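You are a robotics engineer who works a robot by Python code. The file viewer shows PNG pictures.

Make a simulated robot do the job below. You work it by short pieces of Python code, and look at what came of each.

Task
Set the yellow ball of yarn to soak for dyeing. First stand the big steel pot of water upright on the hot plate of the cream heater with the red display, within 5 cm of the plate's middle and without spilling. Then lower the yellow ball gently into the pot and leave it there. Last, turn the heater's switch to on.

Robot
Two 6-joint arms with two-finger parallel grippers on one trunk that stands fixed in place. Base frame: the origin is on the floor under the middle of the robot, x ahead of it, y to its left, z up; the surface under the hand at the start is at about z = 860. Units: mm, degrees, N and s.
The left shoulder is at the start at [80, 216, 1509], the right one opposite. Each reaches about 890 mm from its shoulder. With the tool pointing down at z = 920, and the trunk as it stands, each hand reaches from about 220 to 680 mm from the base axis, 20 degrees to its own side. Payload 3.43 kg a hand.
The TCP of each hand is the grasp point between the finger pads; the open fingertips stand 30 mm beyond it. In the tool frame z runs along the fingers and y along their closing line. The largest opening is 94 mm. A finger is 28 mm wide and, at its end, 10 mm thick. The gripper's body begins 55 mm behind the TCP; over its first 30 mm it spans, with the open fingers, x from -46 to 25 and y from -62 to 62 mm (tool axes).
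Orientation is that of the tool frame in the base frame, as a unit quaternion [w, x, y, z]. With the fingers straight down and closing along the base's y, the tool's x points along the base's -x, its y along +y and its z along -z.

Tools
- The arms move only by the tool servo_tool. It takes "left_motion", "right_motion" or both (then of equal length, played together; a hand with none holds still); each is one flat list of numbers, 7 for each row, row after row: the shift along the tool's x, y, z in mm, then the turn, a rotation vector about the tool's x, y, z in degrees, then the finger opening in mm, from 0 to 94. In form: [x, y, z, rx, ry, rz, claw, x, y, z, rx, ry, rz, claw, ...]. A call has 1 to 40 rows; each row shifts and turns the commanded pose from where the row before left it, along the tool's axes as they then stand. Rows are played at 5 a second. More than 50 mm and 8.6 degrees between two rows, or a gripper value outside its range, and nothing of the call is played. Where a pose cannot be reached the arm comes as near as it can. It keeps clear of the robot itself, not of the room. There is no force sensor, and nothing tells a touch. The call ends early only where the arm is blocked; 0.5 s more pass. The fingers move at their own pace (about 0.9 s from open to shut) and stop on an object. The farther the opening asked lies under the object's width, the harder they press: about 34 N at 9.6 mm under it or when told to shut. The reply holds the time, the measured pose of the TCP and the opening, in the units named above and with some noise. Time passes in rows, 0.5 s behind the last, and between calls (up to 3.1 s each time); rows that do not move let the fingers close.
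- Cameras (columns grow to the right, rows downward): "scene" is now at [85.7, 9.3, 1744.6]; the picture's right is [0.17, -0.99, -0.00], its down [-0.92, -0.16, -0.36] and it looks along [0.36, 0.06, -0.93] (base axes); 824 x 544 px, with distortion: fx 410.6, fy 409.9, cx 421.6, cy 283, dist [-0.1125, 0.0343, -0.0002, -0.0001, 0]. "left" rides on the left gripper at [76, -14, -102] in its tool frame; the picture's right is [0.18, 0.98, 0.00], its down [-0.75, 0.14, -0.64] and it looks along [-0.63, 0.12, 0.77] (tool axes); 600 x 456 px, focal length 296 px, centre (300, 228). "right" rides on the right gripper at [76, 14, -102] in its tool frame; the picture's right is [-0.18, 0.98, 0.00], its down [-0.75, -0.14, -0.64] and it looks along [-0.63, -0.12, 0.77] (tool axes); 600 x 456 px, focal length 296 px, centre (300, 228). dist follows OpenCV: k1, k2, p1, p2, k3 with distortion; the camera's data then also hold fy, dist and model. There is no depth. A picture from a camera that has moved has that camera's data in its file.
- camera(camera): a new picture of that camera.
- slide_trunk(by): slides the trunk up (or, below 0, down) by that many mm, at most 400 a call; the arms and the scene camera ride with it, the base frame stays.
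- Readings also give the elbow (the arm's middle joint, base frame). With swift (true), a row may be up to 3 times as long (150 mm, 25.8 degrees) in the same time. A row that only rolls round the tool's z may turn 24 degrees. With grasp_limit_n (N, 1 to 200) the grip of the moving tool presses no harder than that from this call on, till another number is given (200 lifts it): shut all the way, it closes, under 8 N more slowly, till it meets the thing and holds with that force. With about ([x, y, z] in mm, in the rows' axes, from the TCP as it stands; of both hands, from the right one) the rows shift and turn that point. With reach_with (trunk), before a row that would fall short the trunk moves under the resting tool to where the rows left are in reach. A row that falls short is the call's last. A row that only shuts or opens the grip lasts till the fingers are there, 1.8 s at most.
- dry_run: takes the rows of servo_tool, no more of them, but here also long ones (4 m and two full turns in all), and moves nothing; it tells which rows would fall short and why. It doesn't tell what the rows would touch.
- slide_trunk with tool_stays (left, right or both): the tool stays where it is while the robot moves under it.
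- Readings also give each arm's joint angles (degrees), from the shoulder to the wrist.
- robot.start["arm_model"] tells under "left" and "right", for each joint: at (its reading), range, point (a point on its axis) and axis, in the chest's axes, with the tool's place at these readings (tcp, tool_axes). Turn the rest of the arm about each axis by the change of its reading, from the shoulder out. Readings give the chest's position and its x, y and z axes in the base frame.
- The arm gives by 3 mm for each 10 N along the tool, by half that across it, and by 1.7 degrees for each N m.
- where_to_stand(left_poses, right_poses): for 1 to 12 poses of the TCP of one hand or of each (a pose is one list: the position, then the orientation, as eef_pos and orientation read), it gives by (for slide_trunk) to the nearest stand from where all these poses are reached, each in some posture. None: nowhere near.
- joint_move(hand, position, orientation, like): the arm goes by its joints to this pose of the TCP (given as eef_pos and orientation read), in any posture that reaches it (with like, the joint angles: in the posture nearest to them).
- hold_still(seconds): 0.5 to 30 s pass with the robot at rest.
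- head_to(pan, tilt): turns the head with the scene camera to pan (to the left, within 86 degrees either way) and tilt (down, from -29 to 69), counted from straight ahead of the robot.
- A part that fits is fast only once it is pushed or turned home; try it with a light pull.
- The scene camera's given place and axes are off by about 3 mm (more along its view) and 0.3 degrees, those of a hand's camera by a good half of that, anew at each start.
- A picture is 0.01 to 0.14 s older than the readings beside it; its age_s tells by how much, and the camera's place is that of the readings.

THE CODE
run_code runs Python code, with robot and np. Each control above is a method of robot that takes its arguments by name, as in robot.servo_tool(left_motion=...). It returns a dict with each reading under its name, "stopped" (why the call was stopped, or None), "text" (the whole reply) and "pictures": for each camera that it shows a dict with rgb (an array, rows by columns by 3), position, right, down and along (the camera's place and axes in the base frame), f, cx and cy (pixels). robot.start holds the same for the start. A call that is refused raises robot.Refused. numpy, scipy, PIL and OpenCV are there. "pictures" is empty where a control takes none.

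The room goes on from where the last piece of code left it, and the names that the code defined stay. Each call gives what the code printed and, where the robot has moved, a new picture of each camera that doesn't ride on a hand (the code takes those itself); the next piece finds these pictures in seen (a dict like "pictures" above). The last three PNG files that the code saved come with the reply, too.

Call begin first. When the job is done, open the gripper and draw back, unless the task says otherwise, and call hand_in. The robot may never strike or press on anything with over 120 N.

Request:
begin()

```text
The code runs in /workdir/runs/start0.
time: 0.0
left_eef_pos: [642.4, 155.3, 1150.5]
left_orientation: [0.0, 0.0, 1.0, 0.0]
left_width: 93.7
left_joint angles: [-6.1, 40.1, 0.0, 75.0, 0.0, -115.1, 6.1]
left_elbow: [339.7, 187.7, 1256.7]
right_eef_pos: [683.1, -216.4, 1162.3]
right_orientation: [0.0, 0.0, 1.0, 0.0]
right_width: 94.0
right_joint angles: [0.0, 47.4, 0.0, 63.1, 0.0, -110.6, 0.0]
right_elbow: [372.8, -217.4, 1287.0]
trunk travel left (down, up): [-840.0, 0.0]
chest position: [1.5, 0.4, 1508.4]
chest axes: [[1.0, 0.0, -0.0003], [0.0, 1.0, 0.0], [0.0003, 0.0, 1.0]]
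head pan, tilt: [9.7, 68.8]
at 0 s; pictures: scene
```

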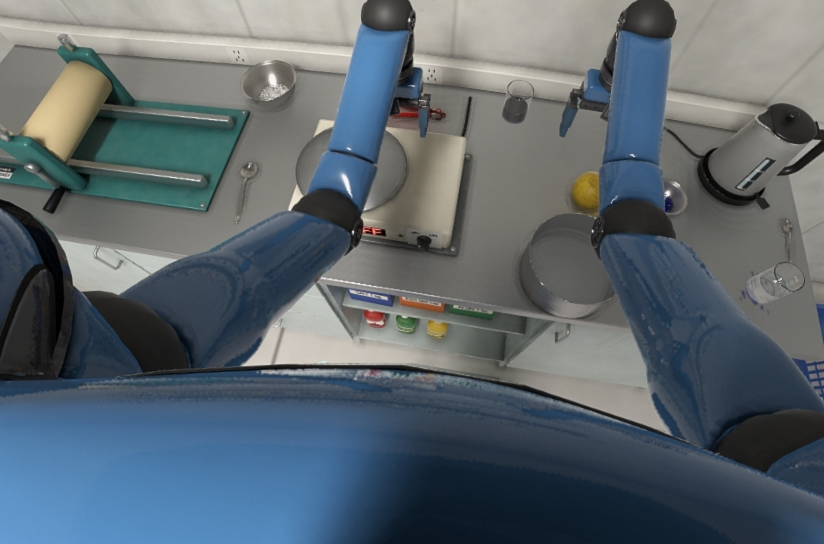

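```python
import numpy as np, cv2, json
from PIL import Image
print({k:v for k,v in robot.start.items() if k not in ('pictures',)})
def save(p,name,scale=1):
    im=Image.fromarray(p['rgb'])
    if scale!=1: im=im.resize((int(im.width*scale),int(im.height*scale)),Image.LANCZOS)
    im.save(name)
r=robot.camera(camera='left'); pl=r['pictures']['left']; save(pl,'l.png',1.5)
r=robot.camera(camera='right'); pr=r['pictures']['right']; save(pr,'r.png',1.5)
r=robot.camera(camera='scene'); ps=r['pictures']['scene']; save(ps,'s.png',2)
print({k:v for k,v in ps.items() if k!='rgb'})
print({k:v for k,v in pr.items() if k!='rgb'})
print(r.keys())
```

```text
{'stopped': None, 'text': 'time: 0.0\nleft_eef_pos: [642.4, 155.3, 1150.5]\nleft_orientation: [0.0, 0.0, 1.0, 0.0]\nleft_width: 93.7\nleft_joint angles: [-6.1, 40.1, 0.0, 75.0, 0.0, -115.1, 6.1]\nleft_elbow: [339.7, 187.7, 1256.7]\nright_eef_pos: [683.1, -216.4, 1162.3]\nright_orientation: [0.0, 0.0, 1.0, 0.0]\nright_width: 94.0\nright_joint angles: [0.0, 47.4, 0.0, 63.1, 0.0, -110.6, 0.0]\nright_elbow: [372.8, -217.4, 1287.0]\ntrunk travel left (down, up): [-840.0, 0.0]\nchest position: [1.5, 0.4, 1508.4]\nchest axes: [[1.0, 0.0, -0.0003], [0.0, 1.0, 0.0], [0.0003, 0.0, 1.0]]\nhead pan, tilt: [9.7, 68.8]', 'time': 0.0, 'left_eef_pos': [642.4, 155.3, 1150.5], 'left_orientation': [0.0, 0.0, 1.0, 0.0], 'left_width': 93.7, 'left_joint angles': [-6.1, 40.1, 0.0, 75.0, 0.0, -115.1, 6.1], 'left_elbow': [339.7, 187.7, 1256.7], 'right_eef_pos': [683.1, -216.4, 1162.3], 'right_orientation': [0.0, 0.0, 1.0, 0.0], 'right_width': 94.0, 'right_joint angles': [0.0, 47.4, 0.0, 63.1, 0.0, -110.6, 0.0], 'right_elbow': [372.8, -217.4, 1287.0], 'trunk travel left (down, up)': [-840.0, 0.0], 'chest position': [1.5, 0.4, 1508.4], 'chest axes': [[1.0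, 0.0, -0.0003], [0.0, 1.0, 0.0], [0.0003, 0.0, 1.0]], 'head pan, tilt': [9.7, 68.8], 'arm_model': {'left': {'at': [-6.15, 40.06, 0.0, 75.01, 0.0, -115.06, 6.15], 'range': [[-107.0, 107.0], [-66.0, 124.0], [0.0, 0.0], [2.0, 147.0], [-164.0, 164.0], [-115.0, 115.0], [-172.0, 172.0]], 'point': [[79.5, 215.6, 102.1], [79.5, 215.6, 0.2], [149.1, 208.2, -83.0], [339.6, 187.6, -253.3], [446.8, 176.1, -243.7], [641.2, 155.1, -152.2], [641.2, 155.1, -222.2]], 'axis': [[-0.0003, 0.0, 1.0], [-0.1071, -0.9942, 0.0], [0.0, 0.0, 0.0], [-0.1071, -0.9942, 0.0], [-0.9005, 0.097, -0.4239], [-0.1071, -0.9943, -0.0001], [-0.0004, 0.0, 1.0]], 'slides': [False, False, False, False, False, False, False], 'tcp': [641.3, 155.2, -357.2], 'tool_axes': [[-1.0, 0.0, -0.0004], [0.0, 1.0, 0.0], [0.0004, 0.0, -1.0]]}, 'right': {'at': [0.0, 47.45, 0.0, 63.11, 0.0, -110.56, 0.01], 'range': [[-107.0, 107.0], [-66.0, 124.0], [0.0, 0.0], [2.0, 147.0], [-164.0, 164.0], [-115.0, 115.0], [-172.0, 172.0]], 'point': [[79.5, -215.6, 102.1], [79.5, -215.6, 0.2], [159.6, -215.6, -73.3], [371.6, -215.6, -217.5], [479.7, -215.6, -216.4], [681.9, -215.6, -140.5], [681.9, -215.6, -210.5]], 'axis': [[0.0003, 0.0, -1.0], [-0.0001, -1.0, 0.0], [0.0, 0.0, 0.0], [-0.0001, -1.0, 0.0], [0.9362, 0.0, 0.3515], [-0.0001, -1.0, 0.0], [0.0003, 0.0, -1.0]], 'slides': [False, False, False, False, False, False, False], 'tcp': [682.0, -215.7, -345.5], 'tool_axes': [[-1.0, 0.0002, -0.0003], [0.0002, 1.0, 0.0], [0.0003, 0.0, -1.0]]}}}
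{'position': array([  85.7,    9.3, 1744.6]), 'right': array([ 1.677e-01, -9.858e-01, -1.000e-04]), 'down': array([-0.919 , -0.1563, -0.3621]), 'along': array([ 0.3569,  0.0608, -0.9322]), 'f': 410.6, 'cx': 421.6, 'cy': 283.0, 'fy': 409.9, 'dist': array([-1.125e-01,  3.430e-02, -2.000e-04, -1.000e-04,  0.000e+00]), 'model': 'radial', 'age_s': 0.036}
{'position': array([ 605.6, -201. , 1264.8]), 'right': array([0.1867, 0.9825, 0.    ]), 'down': array([ 0.7536, -0.1432,  0.6416]), 'along': array([ 0.6303, -0.1197, -0.767 ]), 'f': 295.5, 'cx': 300.0, 'cy': 228.0, 'age_s': 0.035}
dict_keys(['stopped', 'text', 'taken', 'pictures'])
at 0 s; pictures: l.png, r.png, s.png
```

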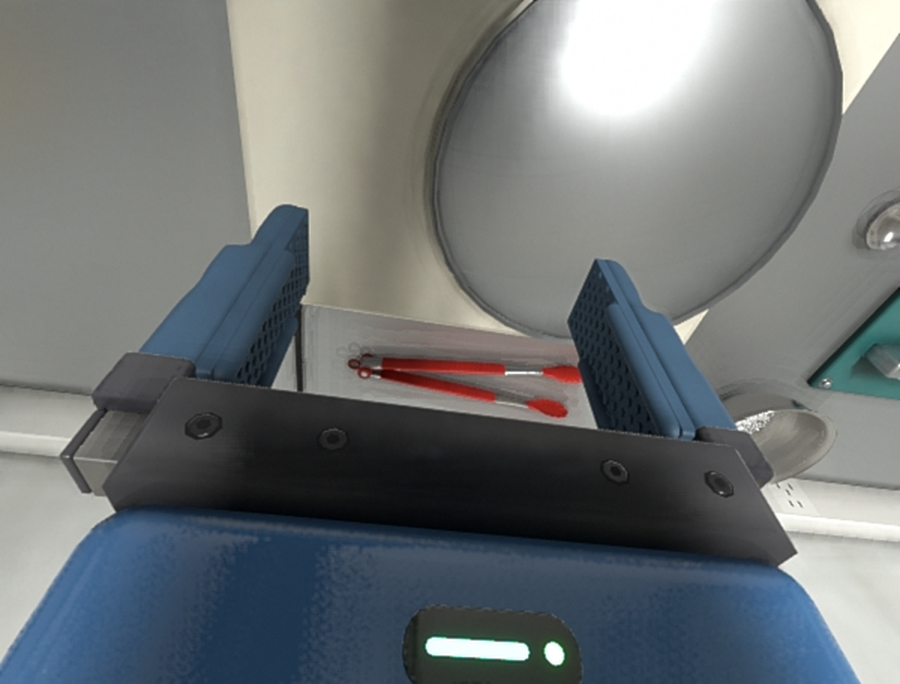

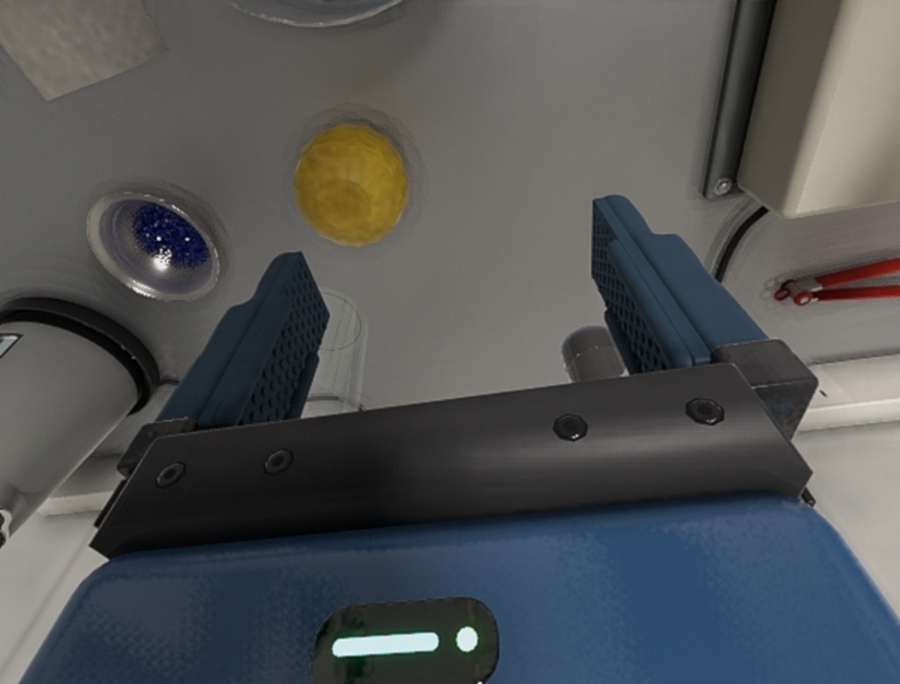

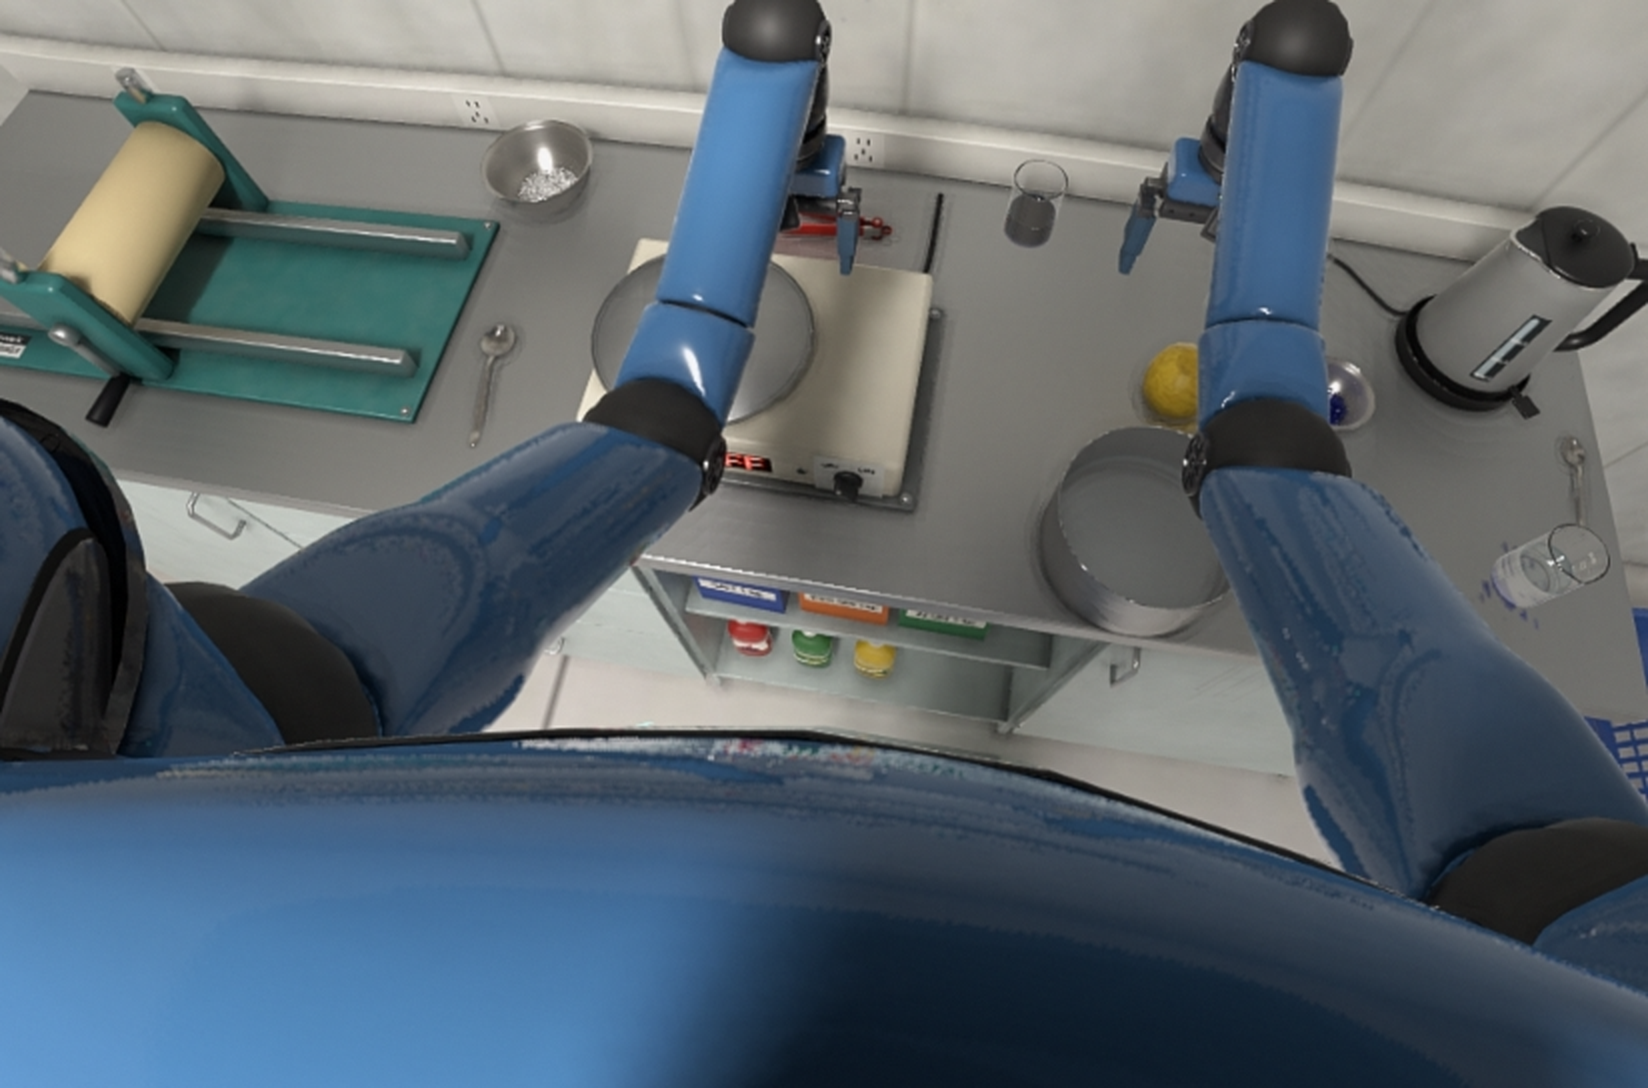

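```python
from scipy.spatial.transform import Rotation as Rot
import re
ST=dict(robot.start)
def q2R(q): return Rot.from_quat([q[1],q[2],q[3],q[0]]).as_matrix()
def R2q(R):
    q=Rot.from_matrix(R).as_quat(); return [float(q[3]),float(q[0]),float(q[1]),float(q[2])]
CMD={}
def sync(h,r=None):
    r=r or ST
    CMD[h]=[np.array(r[h+'_eef_pos'],float),q2R(r[h+'_orientation']),float(CMD[h][2]) if h in CMD else 94.]
sync('left');sync('right')
def upd(r):
    for k,v in r.items():
        if k not in('pictures',): ST[k]=v
    return r
def show(r=None):
    r=r or ST
    for h in('left','right'):
        print(h,r[h+'_eef_pos'],r[h+'_orientation'],'w',r[h+'_width'],'j',r[h+'_joint angles'],'elb',r[h+'_elbow'])
    print('t',r['time'],'stopped',r['stopped'],'chest',r.get('chest position'))
def rows_for(h,poses):
    p,R,w=CMD[h]; out=[]
    for (p2,R2,w2) in poses:
        d=R.T@(np.array(p2)-p); rv=Rot.from_matrix(R.T@R2).as_rotvec(degrees=True)
        out+= [float(x) for x in d]+[float(x) for x in rv]+[float(w2)]
        p=np.array(p2,float);R=R2
    return out
def interp(a,b,n,smooth=False):
    p,R,w=a;p2,R2,w2=b
    rv=Rot.from_matrix(R.T@R2).as_rotvec()
    out=[]
    for i in range(1,n+1):
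        s=i/n
        if smooth: s=(1-np.cos(np.pi*s))/2
        out.append([p+(np.array(p2)-p)*s,R@Rot.from_rotvec(rv*s).as_matrix(),w2])
    return out
def nsteps(a,b,step,ang):
    d=np.linalg.norm(np.array(b[0])-a[0]); an=np.degrees(Rot.from_matrix(a[1].T@b[1]).magnitude())
    return max(1,int(np.ceil(max(d/step,an/ang))))
def tgt(h,p=None,R=None,w=None):
    c=CMD[h]
    return [c[0].copy() if p is None else np.array(p,float), c[1] if R is None else R, c[2] if w is None else w]
def play(paths,dry=False,**kw):
    n=len(list(paths.values())[0])
    if dry:
        r=robot.dry_run(**{h+'_motion':rows_for(h,ps) for h,ps in paths.items()}); print(r['text']); return r
    for i in range(0,n,40):
        a={h+'_motion':rows_for(h,ps[i:i+40]) for h,ps in paths.items()}
        r=upd(robot.servo_tool(**a,**kw))
        for h,ps in paths.items(): CMD[h]=list(ps[i:i+40][-1])
        if r['stopped']:
            print('STOPPED',r['text'])
            for h in paths: sync(h)
            return r
    for h in paths:
        e=np.array(r[h+'_eef_pos'])-CMD[h][0]; an=np.degrees(Rot.from_matrix(q2R(r[h+'_orientation']).T@CMD[h][1]).magnitude())
        print(h,'at',r[h+'_eef_pos'],'err',np.round(e,1),round(an,1),'w',r[h+'_width'])
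    return r
def move(left=None,right=None,step=30,ang=6,smooth=False,dry=False,**kw):
    T={h:t for h,t in(('left',left),('right',right)) if t is not None}
    n=max(nsteps(CMD[h],t,step,ang) for h,t in T.items())
    if smooth: n=int(np.ceil(n*1.57))
    return play({h:interp(CMD[h],t,n,smooth) for h,t in T.items()},dry=dry,**kw)
def cam(c,name=None,scale=1.5):
    p=robot.camera(camera=c)['pictures'][c]
    if name: save(p,name,scale)
    return p
def Kof(p): return np.array([[p['f'],0,p['cx']],[0,p.get('fy',p['f']),p['cy']],[0,0,1.]])
def ray(p,u,v):
    if 'dist' in p:
        x,y=cv2.undistortPointsIter(np.array([[[u,v]]],float),Kof(p),np.array(p['dist']),None,None,(3,100,1e-9))[0,0]
    else: x,y=(u-p['cx'])/p['f'],(v-p['cy'])/p['f']
    d=x*np.array(p['right'])+y*np.array(p['down'])+np.array(p['along']); return d/np.linalg.norm(d)
def onz(p,u,v,z):
    d=ray(p,u,v); o=np.array(p['position']); return o+d*(z-o[2])/d[2]
def proj(p,P):
    P=np.atleast_2d(P)-np.array(p['position'])
    C=np.stack([P@p['right'],P@p['down'],P@p['along']],1)
    uv,_=cv2.projectPoints(C,np.zeros(3),np.zeros(3),Kof(p),np.array(p.get('dist',np.zeros(5)),float))
    return uv[:,0]
def tri(obs):
    A=np.zeros((3,3));b=np.zeros(3)
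    for p,u,v in obs:
        d=ray(p,u,v);M=np.eye(3)-np.outer(d,d);A+=M;b+=M@p['position']
    X=np.linalg.solve(A,b)
    return X,[np.round(proj(p,X)[0]-[u,v],1) for p,u,v in obs]
def crop(p,box,name,scale=4):
    im=Image.fromarray(p['rgb']).crop(box); im=im.resize((im.width*scale,im.height*scale),Image.BICUBIC); im.save(name)
RD=q2R([0,0,1,0])
def Rz(a): return Rot.from_euler('z',a,degrees=True).as_matrix()
def Ry(a): return Rot.from_euler('y',a,degrees=True).as_matrix()
def Rx(a): return Rot.from_euler('x',a,degrees=True).as_matrix()
ps0=ps;pl0=pl;pr0=pr
for n,(u,v,z) in dict(pot=(572,258,980),potb=(570,275,860),ball=(588,192,895),plate=(352,168,950),knob=(424,242,900),kettle=(792,120,1100)).items(): print(n,onz(ps,u,v,z))
move(left=tgt('left',[480,480,1230]),right=tgt('right',[450,-520,1230]),dry=True)
```

```text
pot [ 485.88045854 -239.67388151  980.        ]
potb [ 503.18717124 -275.37352733  860.        ]
ball [ 720.82825672 -303.37622613  895.        ]
plate [650.02287967 272.05608847 950.        ]
knob [509.82015022  75.9307072  900.        ]
kettle [ 851.61375193 -691.47463614 1100.        ]
left hand would fall short: row 1, 2, 3, 4, 5, 6, 7, 8, 9, 10, 11, 12, 13 (row 1: joint 5 at its end (1 is at the shoulder); short by 26.0 mm and 0.0 degrees; no clear posture reaches the last pose from here; it does with the tool turned by [21.0, -21.0, 0.0] degrees about the base axes; with reach_with the robot looks for a place from which the rows are in reach)
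right hand would fall short: row 2, 3, 4, 5, 6, 7, 8, 9, 10, 11, 12, 13 (row 2: joint 5 at its end (1 is at the shoulder); short by 21.0 mm and 0.0 degrees; no clear posture reaches the last pose from here; it does with the tool turned by [-21.0, -21.0, 0.0] degrees about the base axes; with reach_with the robot looks for a place from which the rows are in reach)
at 0 s; pictures: scene
```

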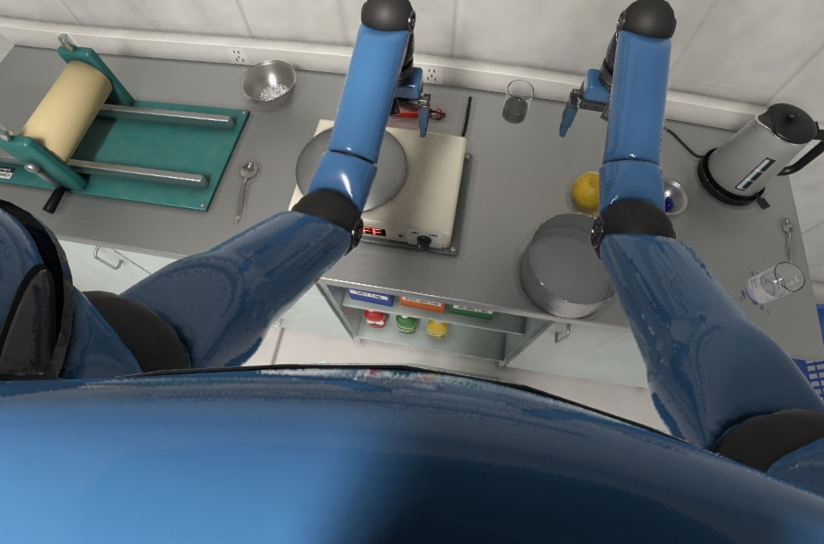

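```python
from scipy.optimize import least_squares
AM=robot.start['arm_model']
def fk(h,q,chest=None,pts=False):
    m=AM[h];T=np.eye(4);P=[]
    for i in range(7):
        ax=np.array(m['axis'][i]);pt=np.array(m['point'][i])
        P.append((T@np.r_[pt,1])[:3])
        if np.linalg.norm(ax)<.5: continue
        R=Rot.from_rotvec(ax/np.linalg.norm(ax)*np.radians(q[i]-m['at'][i])).as_matrix()
        A=np.eye(4);A[:3,:3]=R;A[:3,3]=pt-R@pt;T=T@A
    c=np.array(ST['chest position'] if chest is None else chest)
    p=(T@np.r_[m['tcp'],1])[:3]+c; R=T[:3,:3]@np.array(m['tool_axes']).T
    if pts: return p,R,np.array(P)+c
    return p,R
def ik(h,p,R,q0=None,chest=None):
    q0=np.array(ST[h+'_joint angles'] if q0 is None else q0,float)
    idx=[0,1,3,4,5,6];rg=np.array(AM[h]['range'])[idx]
    def f(x):
        q=np.zeros(7);q[idx]=x;pp,RR=fk(h,q,chest)
        return np.r_[pp-p,Rot.from_matrix(R.T@RR).as_rotvec(degrees=True)*5]
    s=least_squares(f,np.clip(q0[idx],rg[:,0]+1e-3,rg[:,1]-1e-3),bounds=(rg[:,0],rg[:,1]))
    q=np.zeros(7);q[idx]=s.x
    return np.round(q,1),round(float(np.linalg.norm(s.fun)),1)
print(fk('left',ST['left_joint angles']))
def arc(h,ang,n,dz=0):
    s=np.array([80,216 if h=='left' else -216,0.]);p,R,w=CMD[h]
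    return [[s+Rz(ang*i/n)@(p-s)+[0,0,dz*i/n],Rz(ang*i/n)@R,w] for i in range(1,n+1)]
print(arc('left',45,12)[-1][0],arc('right',-20,12)[-1][0])
print(ik('right',[500,-500,1150],RD), ik('right',[450,-270,1150],RD),ik('right',[450,-270,1100],RD),ik('right',[450,-270,1050],RD))
```

```text
(array([ 642.94023924,  156.08075866, 1151.5415161 ]), array([[-1.00000005e+00, -6.81692905e-08,  2.26453957e-04],
       [-6.39523247e-08,  1.00000000e+00,  1.86217691e-05],
       [-2.26453958e-04,  1.86217526e-05, -1.00000005e+00]]))
[ 520.59823536  570.75547212 1150.5       ] [ 646.59181154 -422.64822549 1162.3       ]
(array([  34.2,   29.8,    0. ,   88.9,   -0. , -115. ,  -34.2]), 32.5) (array([   8.4,    4.3,    0. ,  121. ,   -0. , -115. ,   -8.4]), 71.1) (array([   8.4,    4.6,    0. ,  115.7,   -0. , -115. ,   -8.4]), 37.1) (array([   8.4,    5.1,    0. ,  110.2,   -0. , -115. ,   -8.4]), 2.3)
at 0 s; pictures: none, as the robot has not moved
```

```python
play({'left':arc('left',40,14),'right':arc('right',-35,14)})
r=upd(robot.head_to(pan=0,tilt=60)); show()
ps1=cam('scene','s.png',2)
```

```text
left at [547.9, 529.5, 1151.8] err [-1.9 -1.5  1.3] 0.2 w 93.7
right at [573.7, -561.6, 1161.3] err [-0.1  0.7 -1. ] 0.4 w 94.0
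left [549.1, 530.2, 1150.5] [0.0, -0.341, 0.94, 0.001] w 93.7 j [33.8, 40.0, 0.0, 75.3, 0.0, -115.2, 6.1] elb [295.4, 362.5, 1256.0]
right [573.5, -559.9, 1160.3] [0.0, 0.299, 0.954, 0.003] w 94.0 j [35.1, 47.4, 0.0, 63.1, 0.3, -110.5, -0.1] elb [320.2, -382.5, 1290.6]
t 4.4 stopped None chest [0.3, 0.3, 1508.6]
at 4 s; pictures: scene, s.png
```

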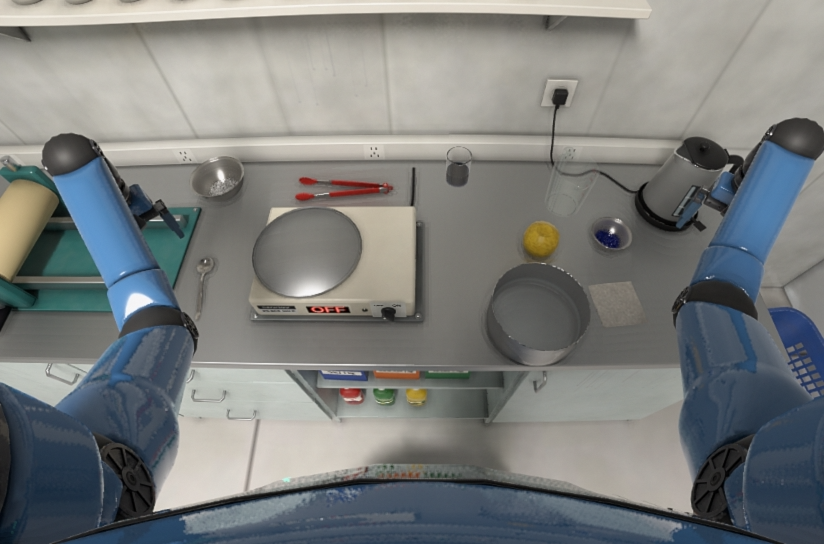

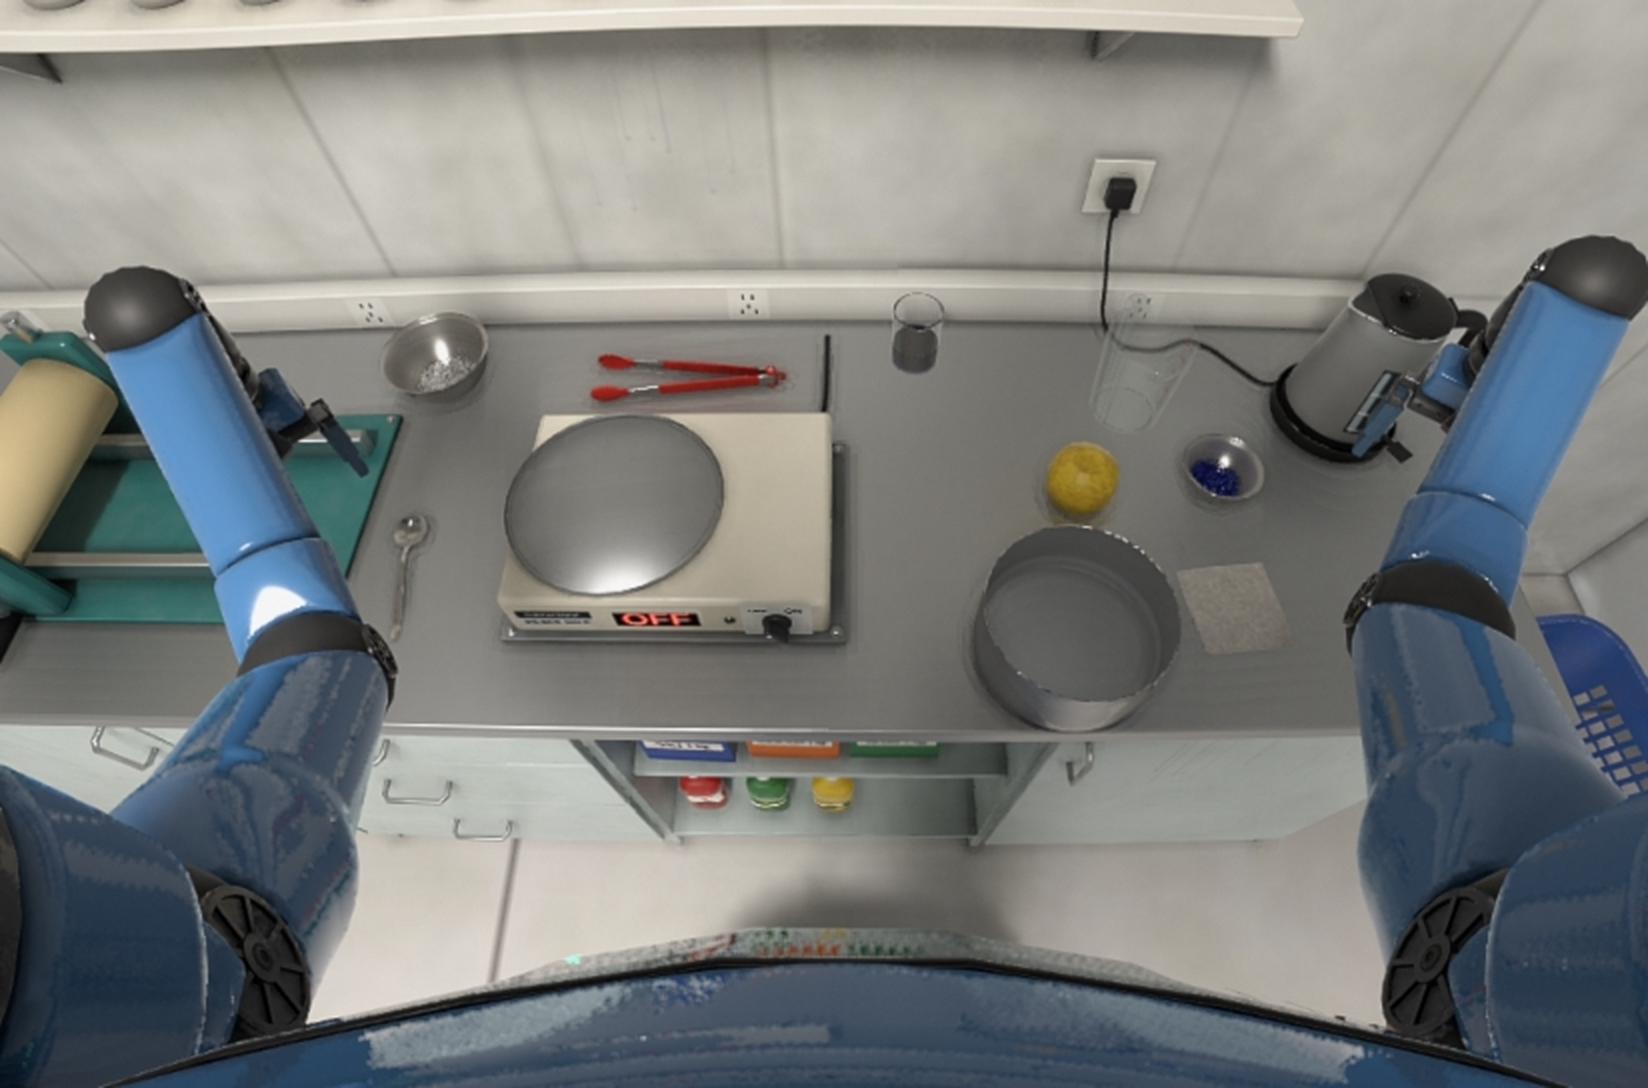

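```python
crop(ps1,(470,205,660,380),'a.png',6)
crop(ps1,(240,195,440,335),'b.png',6)
print({k:v for k,v in ps1.items() if k!='rgb'})
for n,(u,v,z) in dict(edge=(420,365,860),edge2=(600,367,860),back=(420,161,860),hb1=(251,320,860),hb2=(422,321,860),hb3=(422,222,860),ball=(541,238,895)).items(): print(n,onz(ps1,u,v,z))
```

```text
{'position': array([9.730e+01, 1.000e-01, 1.754e+03]), 'right': array([ 0.0015, -1.    ,  0.    ]), 'down': array([-0.8662, -0.0013, -0.4997]), 'along': array([ 4.997e-01,  8.000e-04, -8.662e-01]), 'f': 410.6, 'cx': 421.6, 'cy': 283.0, 'fy': 409.9, 'dist': array([-1.125e-01,  3.430e-02, -2.000e-04, -1.000e-04,  0.000e+00]), 'model': 'radial', 'age_s': 0.043}
edge [398.44483811   4.2149999  860.        ]
edge2 [ 390.15053169 -409.80399938  860.        ]
back [1046.25609993    6.48864979  860.        ]
hb1 [508.17082231 416.20022659 860.        ]
hb2 [ 5.08083940e+02 -1.90627953e-01  8.60000000e+02]
hb3 [8.07520216e+02 1.17099025e-01 8.60000000e+02]
ball [ 729.03687876 -310.36870986  895.        ]
at 4 s; pictures: a.png, b.png
```

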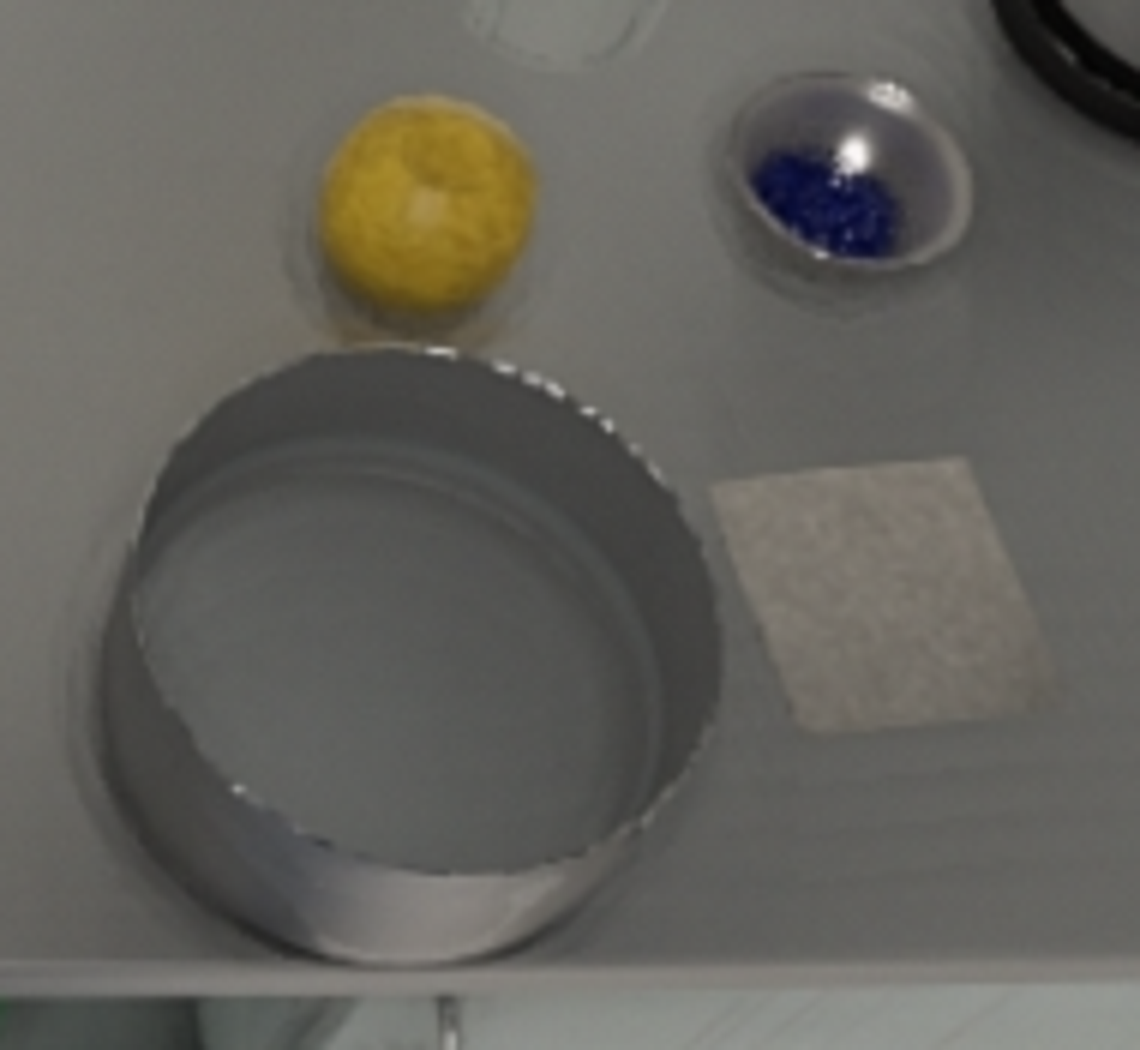

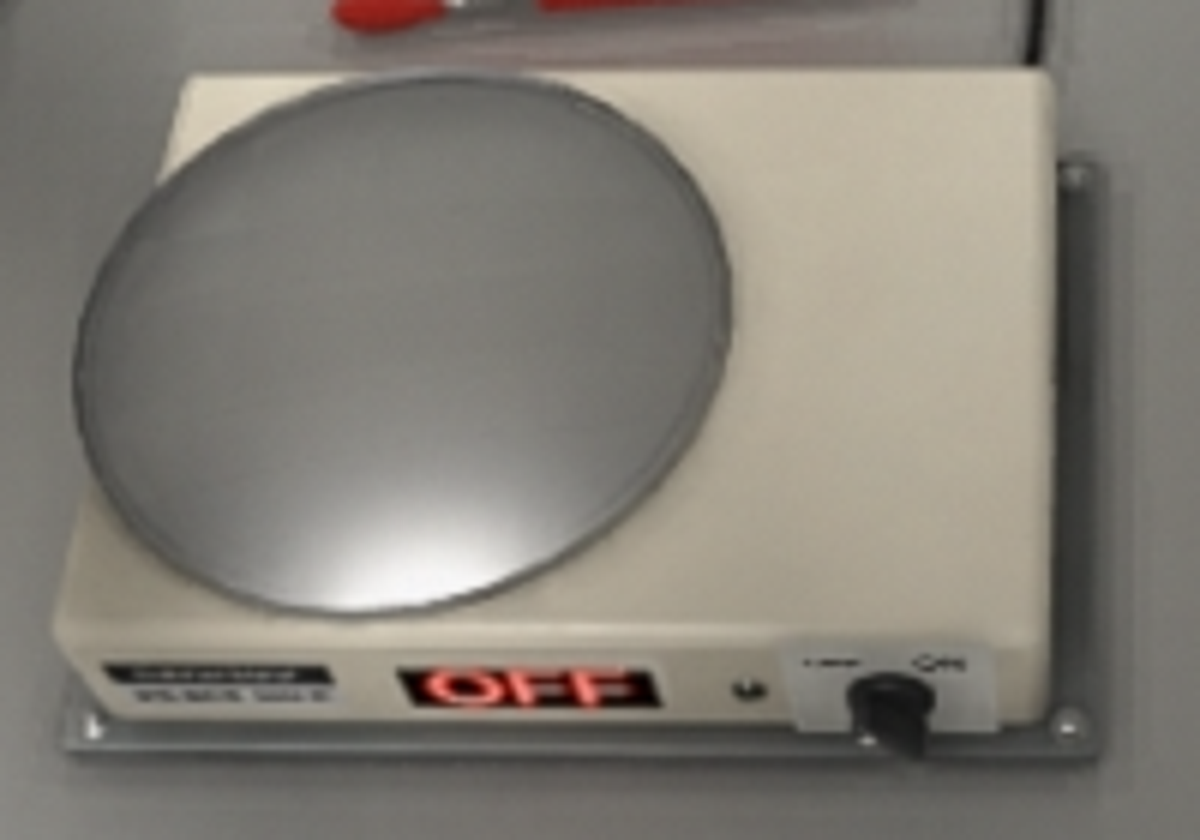

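```python
def uncrop(pts,o,s): return [((u+.5)/s-.5+o[0],(v+.5)/s-.5+o[1]) for u,v in pts]
def circ(p,pts,z):
    P=np.array([onz(p,u,v,z)[:2] for u,v in pts])
    s=least_squares(lambda x:np.linalg.norm(P-x[:2],axis=1)-x[2],np.r_[P.mean(0),100])
    return np.round(s.x,1),round(float(np.std(s.fun)),2)
rim1=uncrop([(135,590),(160,480),(240,385),(330,352),(430,348),(540,383),(620,440),(690,530),(720,640),(705,740),(645,822),(560,862),(470,873),(380,865),(310,838),(238,790),(170,705)],(470,205),6)
base1=uncrop([(102,680),(125,780),(200,880),(300,945),(400,965),(500,945)],(470,205),6)
print('base',circ(ps1,base1,860))
for z in(940,960,980,1000,1020): print(z,circ(ps1,rim1,z))
plate1=uncrop([(74,380),(100,270),(170,175),(280,100),(450,68),(600,95),(700,180),(733,300),(700,410),(600,525),(480,595),(350,617),(220,595),(120,515)],(240,195),6)
for z in(920,940,960,980): print(z,circ(ps1,plate1,z))
plateL=uncrop([(432,190),(450,110),(500,35),(455,270),(500,318),(560,340),(690,318),(770,255),(825,165),(842,80),(825,15)],(0,0),1.5)
for z in(920,940,960,980): print('L',z,circ(pl0,plateL,z))
R1=Rz(0)@Ry(-20)@RD
print(R1[:,2]); print(ik('right',[500,-300,1130],R1))
move(right=tgt('right',[520,-300,1130],R1),dry=True)
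```

```text
base (array([ 506.6, -265.2,  109.7]), 0.76)
940 (array([ 512.6, -267.4,  110.9]), 0.88)
960 (array([ 502.4, -260.8,  108.2]), 0.86)
980 (array([ 492.2, -254.2,  105.5]), 0.83)
1000 (array([ 482. , -247.7,  102.8]), 0.81)
1020 (array([ 471.8, -241.1,  100. ]), 0.79)
920 (array([678.8, 288. , 138.2]), 1.42)
940 (array([664.9, 281.1, 134.9]), 1.39)
960 (array([650.9, 274.2, 131.6]), 1.35)
980 (array([637. , 267.3, 128.2]), 1.32)
L 920 (array([671.1, 297. , 145.9]), 1.19)
L 940 (array([664.7, 287.7, 137.2]), 1.12)
L 960 (array([658.3, 278.4, 128.4]), 1.05)
L 980 (array([652. , 269.1, 119.7]), 0.98)
[ 0.34202014  0.         -0.93969262]
(array([  13.6,    8.1,    0. ,  120.1,    4.9, -108.7,  -11.2]), 0.0)
every row is in reach
at 4 s; pictures: scene
```

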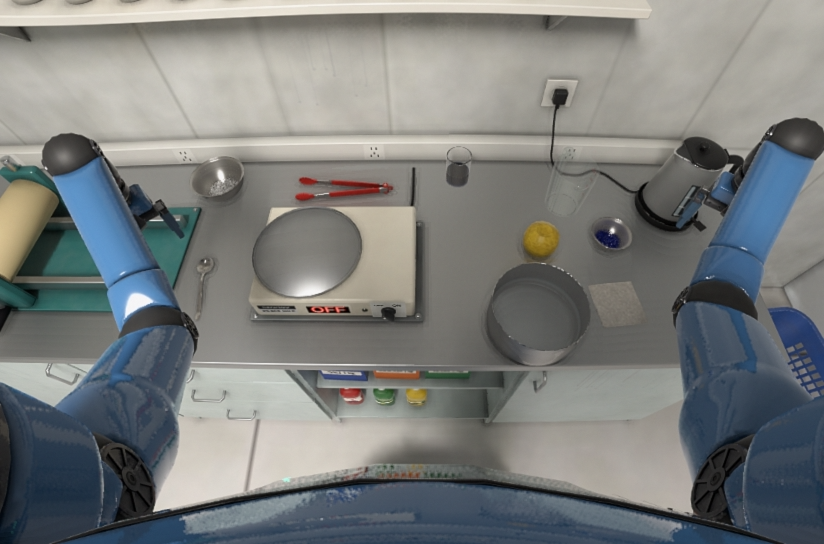

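```python
R1=Ry(-12)@RD
print(ik('right',[440,-270,1075],R1))
move(right=tgt('right',[480,-330,1130],Ry(-20)@RD))
pr1=cam('right','a.png')
move(right=tgt('right',[440,-270,1075],R1))
pr2=cam('right','b.png'); show()
```

```text
(array([   9.8,   -1.1,    0. ,  121.7,    2.1, -108.7,   -8.9]), 0.0)
right at [477.8, -327.7, 1131.5] err [-2.2  2.3  1.5] 0.2 w 94.0
right at [439.0, -268.9, 1076.5] err [-1.   1.1  1.5] 0.4 w 94.0
left [548.8, 530.5, 1150.5] [0.0, -0.341, 0.94, 0.0] w 93.7 j [33.8, 40.0, 0.0, 75.3, -0.1, -115.2, 6.1] elb [295.4, 362.5, 1256.0]
right [439.0, -268.9, 1076.5] [0.105, 0.001, 0.994, -0.003] w 94.0 j [9.4, -1.2, 0.0, 122.2, 1.7, -109.2, -8.6] elb [107.7, -221.0, 1147.3]
t 8.0 stopped None chest [-0.2, 0.7, 1508.6]
at 8 s; pictures: scene, a.png, b.png
```

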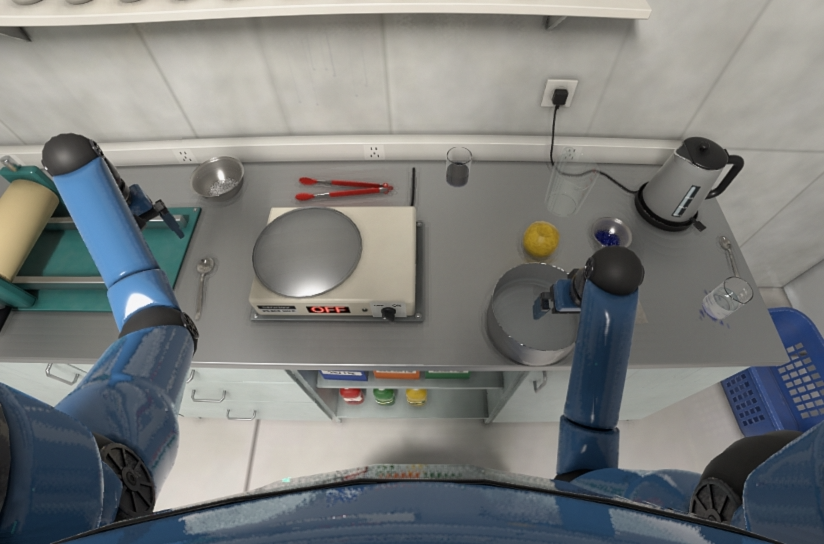

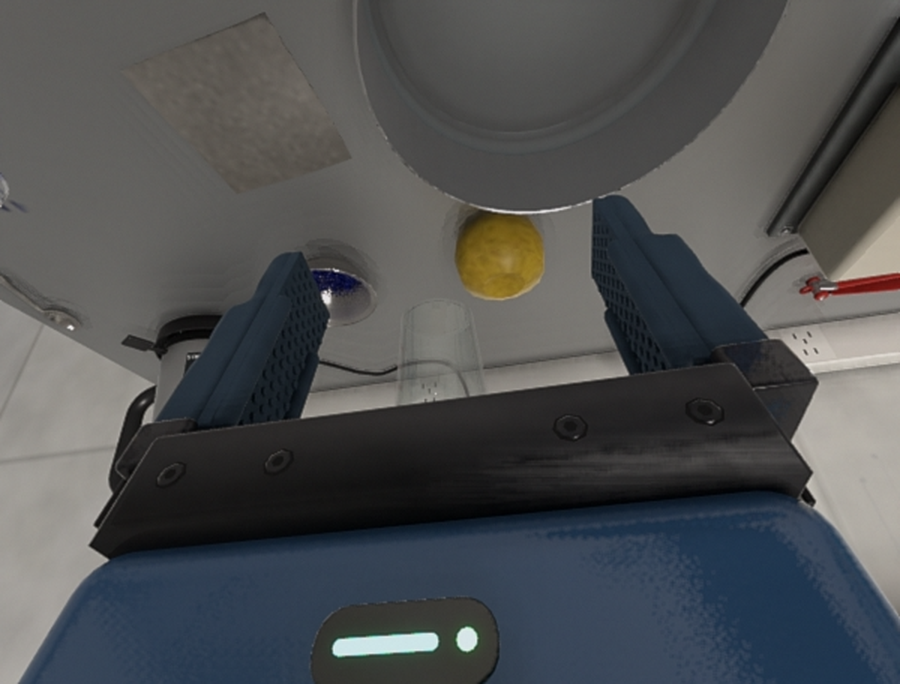

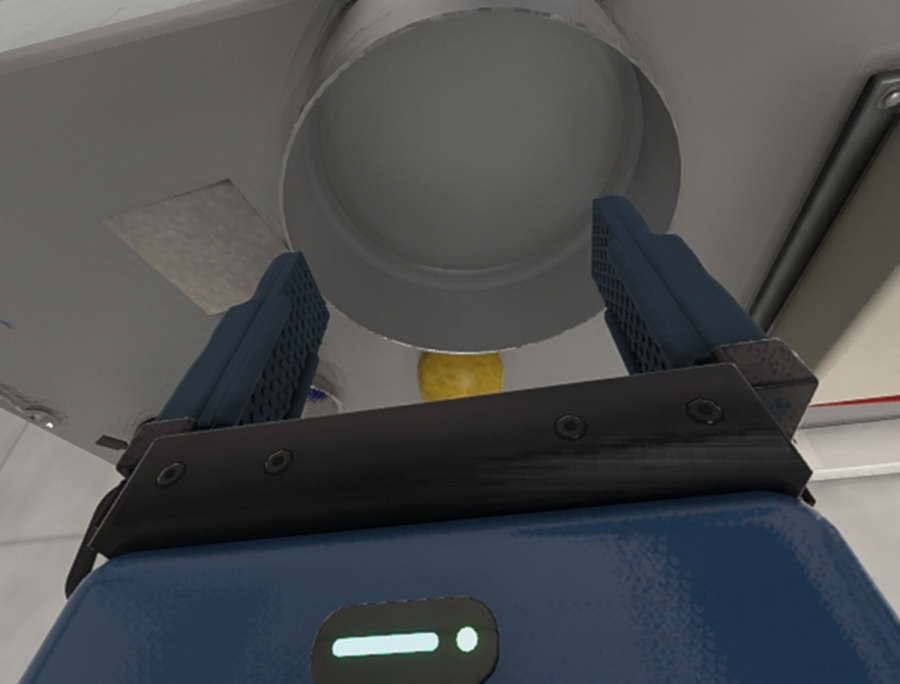

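```python
rimA=uncrop([(354,20),(360,80),(385,138),(430,182),(480,205),(540,212),(600,200),(680,152),(740,88),(780,20)],(0,0),1.5)
rimB=uncrop([(281,190),(292,135),(330,80),(400,30),(490,9),(570,22),(640,66),(672,115),(682,165),(668,228),(590,318),(540,342),(470,353),(400,343),(345,317),(290,245)],(0,0),1.5)
def fitc(obs,x0):
    def f(x): return np.concatenate([[np.linalg.norm(onz(p,u,v,x[2])[:2]-x[:2])-x[3] for u,v in pts] for p,pts in obs])
    s=least_squares(f,x0); return np.round(s.x,1),np.round(np.std(s.fun),2)
print(fitc([(ps1,rim1),(pr1,rimA),(pr2,rimB)],[505,-263,955,109]))
print(fitc([(pr1,rimA),(pr2,rimB)],[505,-263,955,109]))
for z in (945,950,955,960): print(z,circ(pr2,rimB,z),circ(pr1,rimA,z),circ(ps1,rim1,z))
def ballfit(p,near=None):
    hsv=cv2.cvtColor(p['rgb'],cv2.COLOR_RGB2HSV)
    m=((hsv[...,0]>15)&(hsv[...,0]<35)&(hsv[...,1]>130)&(hsv[...,2]>45)).astype(np.uint8)
    cs,_=cv2.findContours(m,cv2.RETR_EXTERNAL,cv2.CHAIN_APPROX_NONE)
    c=max(cs,key=cv2.contourArea)[:,0]
    D=np.array([ray(p,u,v) for u,v in c])
    a=np.linalg.lstsq(D,np.ones(len(D)),rcond=None)[0];n=np.linalg.norm(a)
    return a/n,np.arccos(1/n)+.5/p['f']
def tri_d(L):
    A=np.zeros((3,3));b=np.zeros(3)
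    for o,d in L:
        M=np.eye(3)-np.outer(d,d);A+=M;b+=M@o
    return np.linalg.solve(A,b)
B=[(p['position'],)+ballfit(p) for p in(ps1,pr0,pr1)]
X=tri_d([(o,d) for o,d,a in B]);print('ball',X,[np.linalg.norm(X-o)*np.sin(a) for o,d,a in B])
def overlay(p,curves,name,scale=2,box=None):
    im=cv2.resize(p['rgb'],None,fx=scale,fy=scale,interpolation=cv2.INTER_CUBIC).copy()
    for P,col in curves:
        for u,v in proj(p,P): 
            if abs(u)<3000 and abs(v)<3000: cv2.circle(im,(int((u+.5)*scale),int((v+.5)*scale)),1,col,-1)
    if box: im=im[box[1]*scale:box[3]*scale,box[0]*scale:box[2]*scale]
    Image.fromarray(im).save(name)
def ring(c,r,z,n=72):
    t=np.linspace(0,2*np.pi,n,endpoint=False);return np.c_[c[0]+r*np.cos(t),c[1]+r*np.sin(t),np.full(n,z)]
c=(505,-263)
overlay(pr2,[(ring(c,109,955),(255,0,0)),(ring(c,106,865),(0,255,0)),(ring(c,106,890),(0,0,255))],'a.png',3,(160,0,480,260))
crop(pr0,(180,60,300,180),'b.png',6)
```

```text
(array([ 504.4, -260.9,  958.7,  108.1]), np.float64(1.26))
(array([ 507.8, -260.5,  955.5,  109.3]), np.float64(0.85))
945 (array([ 516. , -261.1,  114.9]), 0.52) (array([ 514.5, -258. ,  113.8]), 1.11) (array([ 510.1, -265.7,  110.3]), 0.87)
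950 (array([ 511.9, -261. ,  112.2]), 0.51) (array([ 511.7, -259.1,  111.5]), 1.09) (array([ 507.5, -264.1,  109.6]), 0.87)
955 (array([ 507.8, -260.8,  109.5]), 0.5) (array([ 508.8, -260.2,  109.3]), 1.07) (array([ 505. , -262.4,  108.9]), 0.86)
960 (array([ 503.8, -260.6,  106.8]), 0.49) (array([ 506. , -261.2,  107.1]), 1.04) (array([ 502.4, -260.8,  108.2]), 0.86)
ball [ 724.01607047 -306.7089093   898.41172618] [np.float64(44.72310948453075), np.float64(45.46922938567297), np.float64(43.74839659161204)]
at 8 s; pictures: a.png, b.png
```

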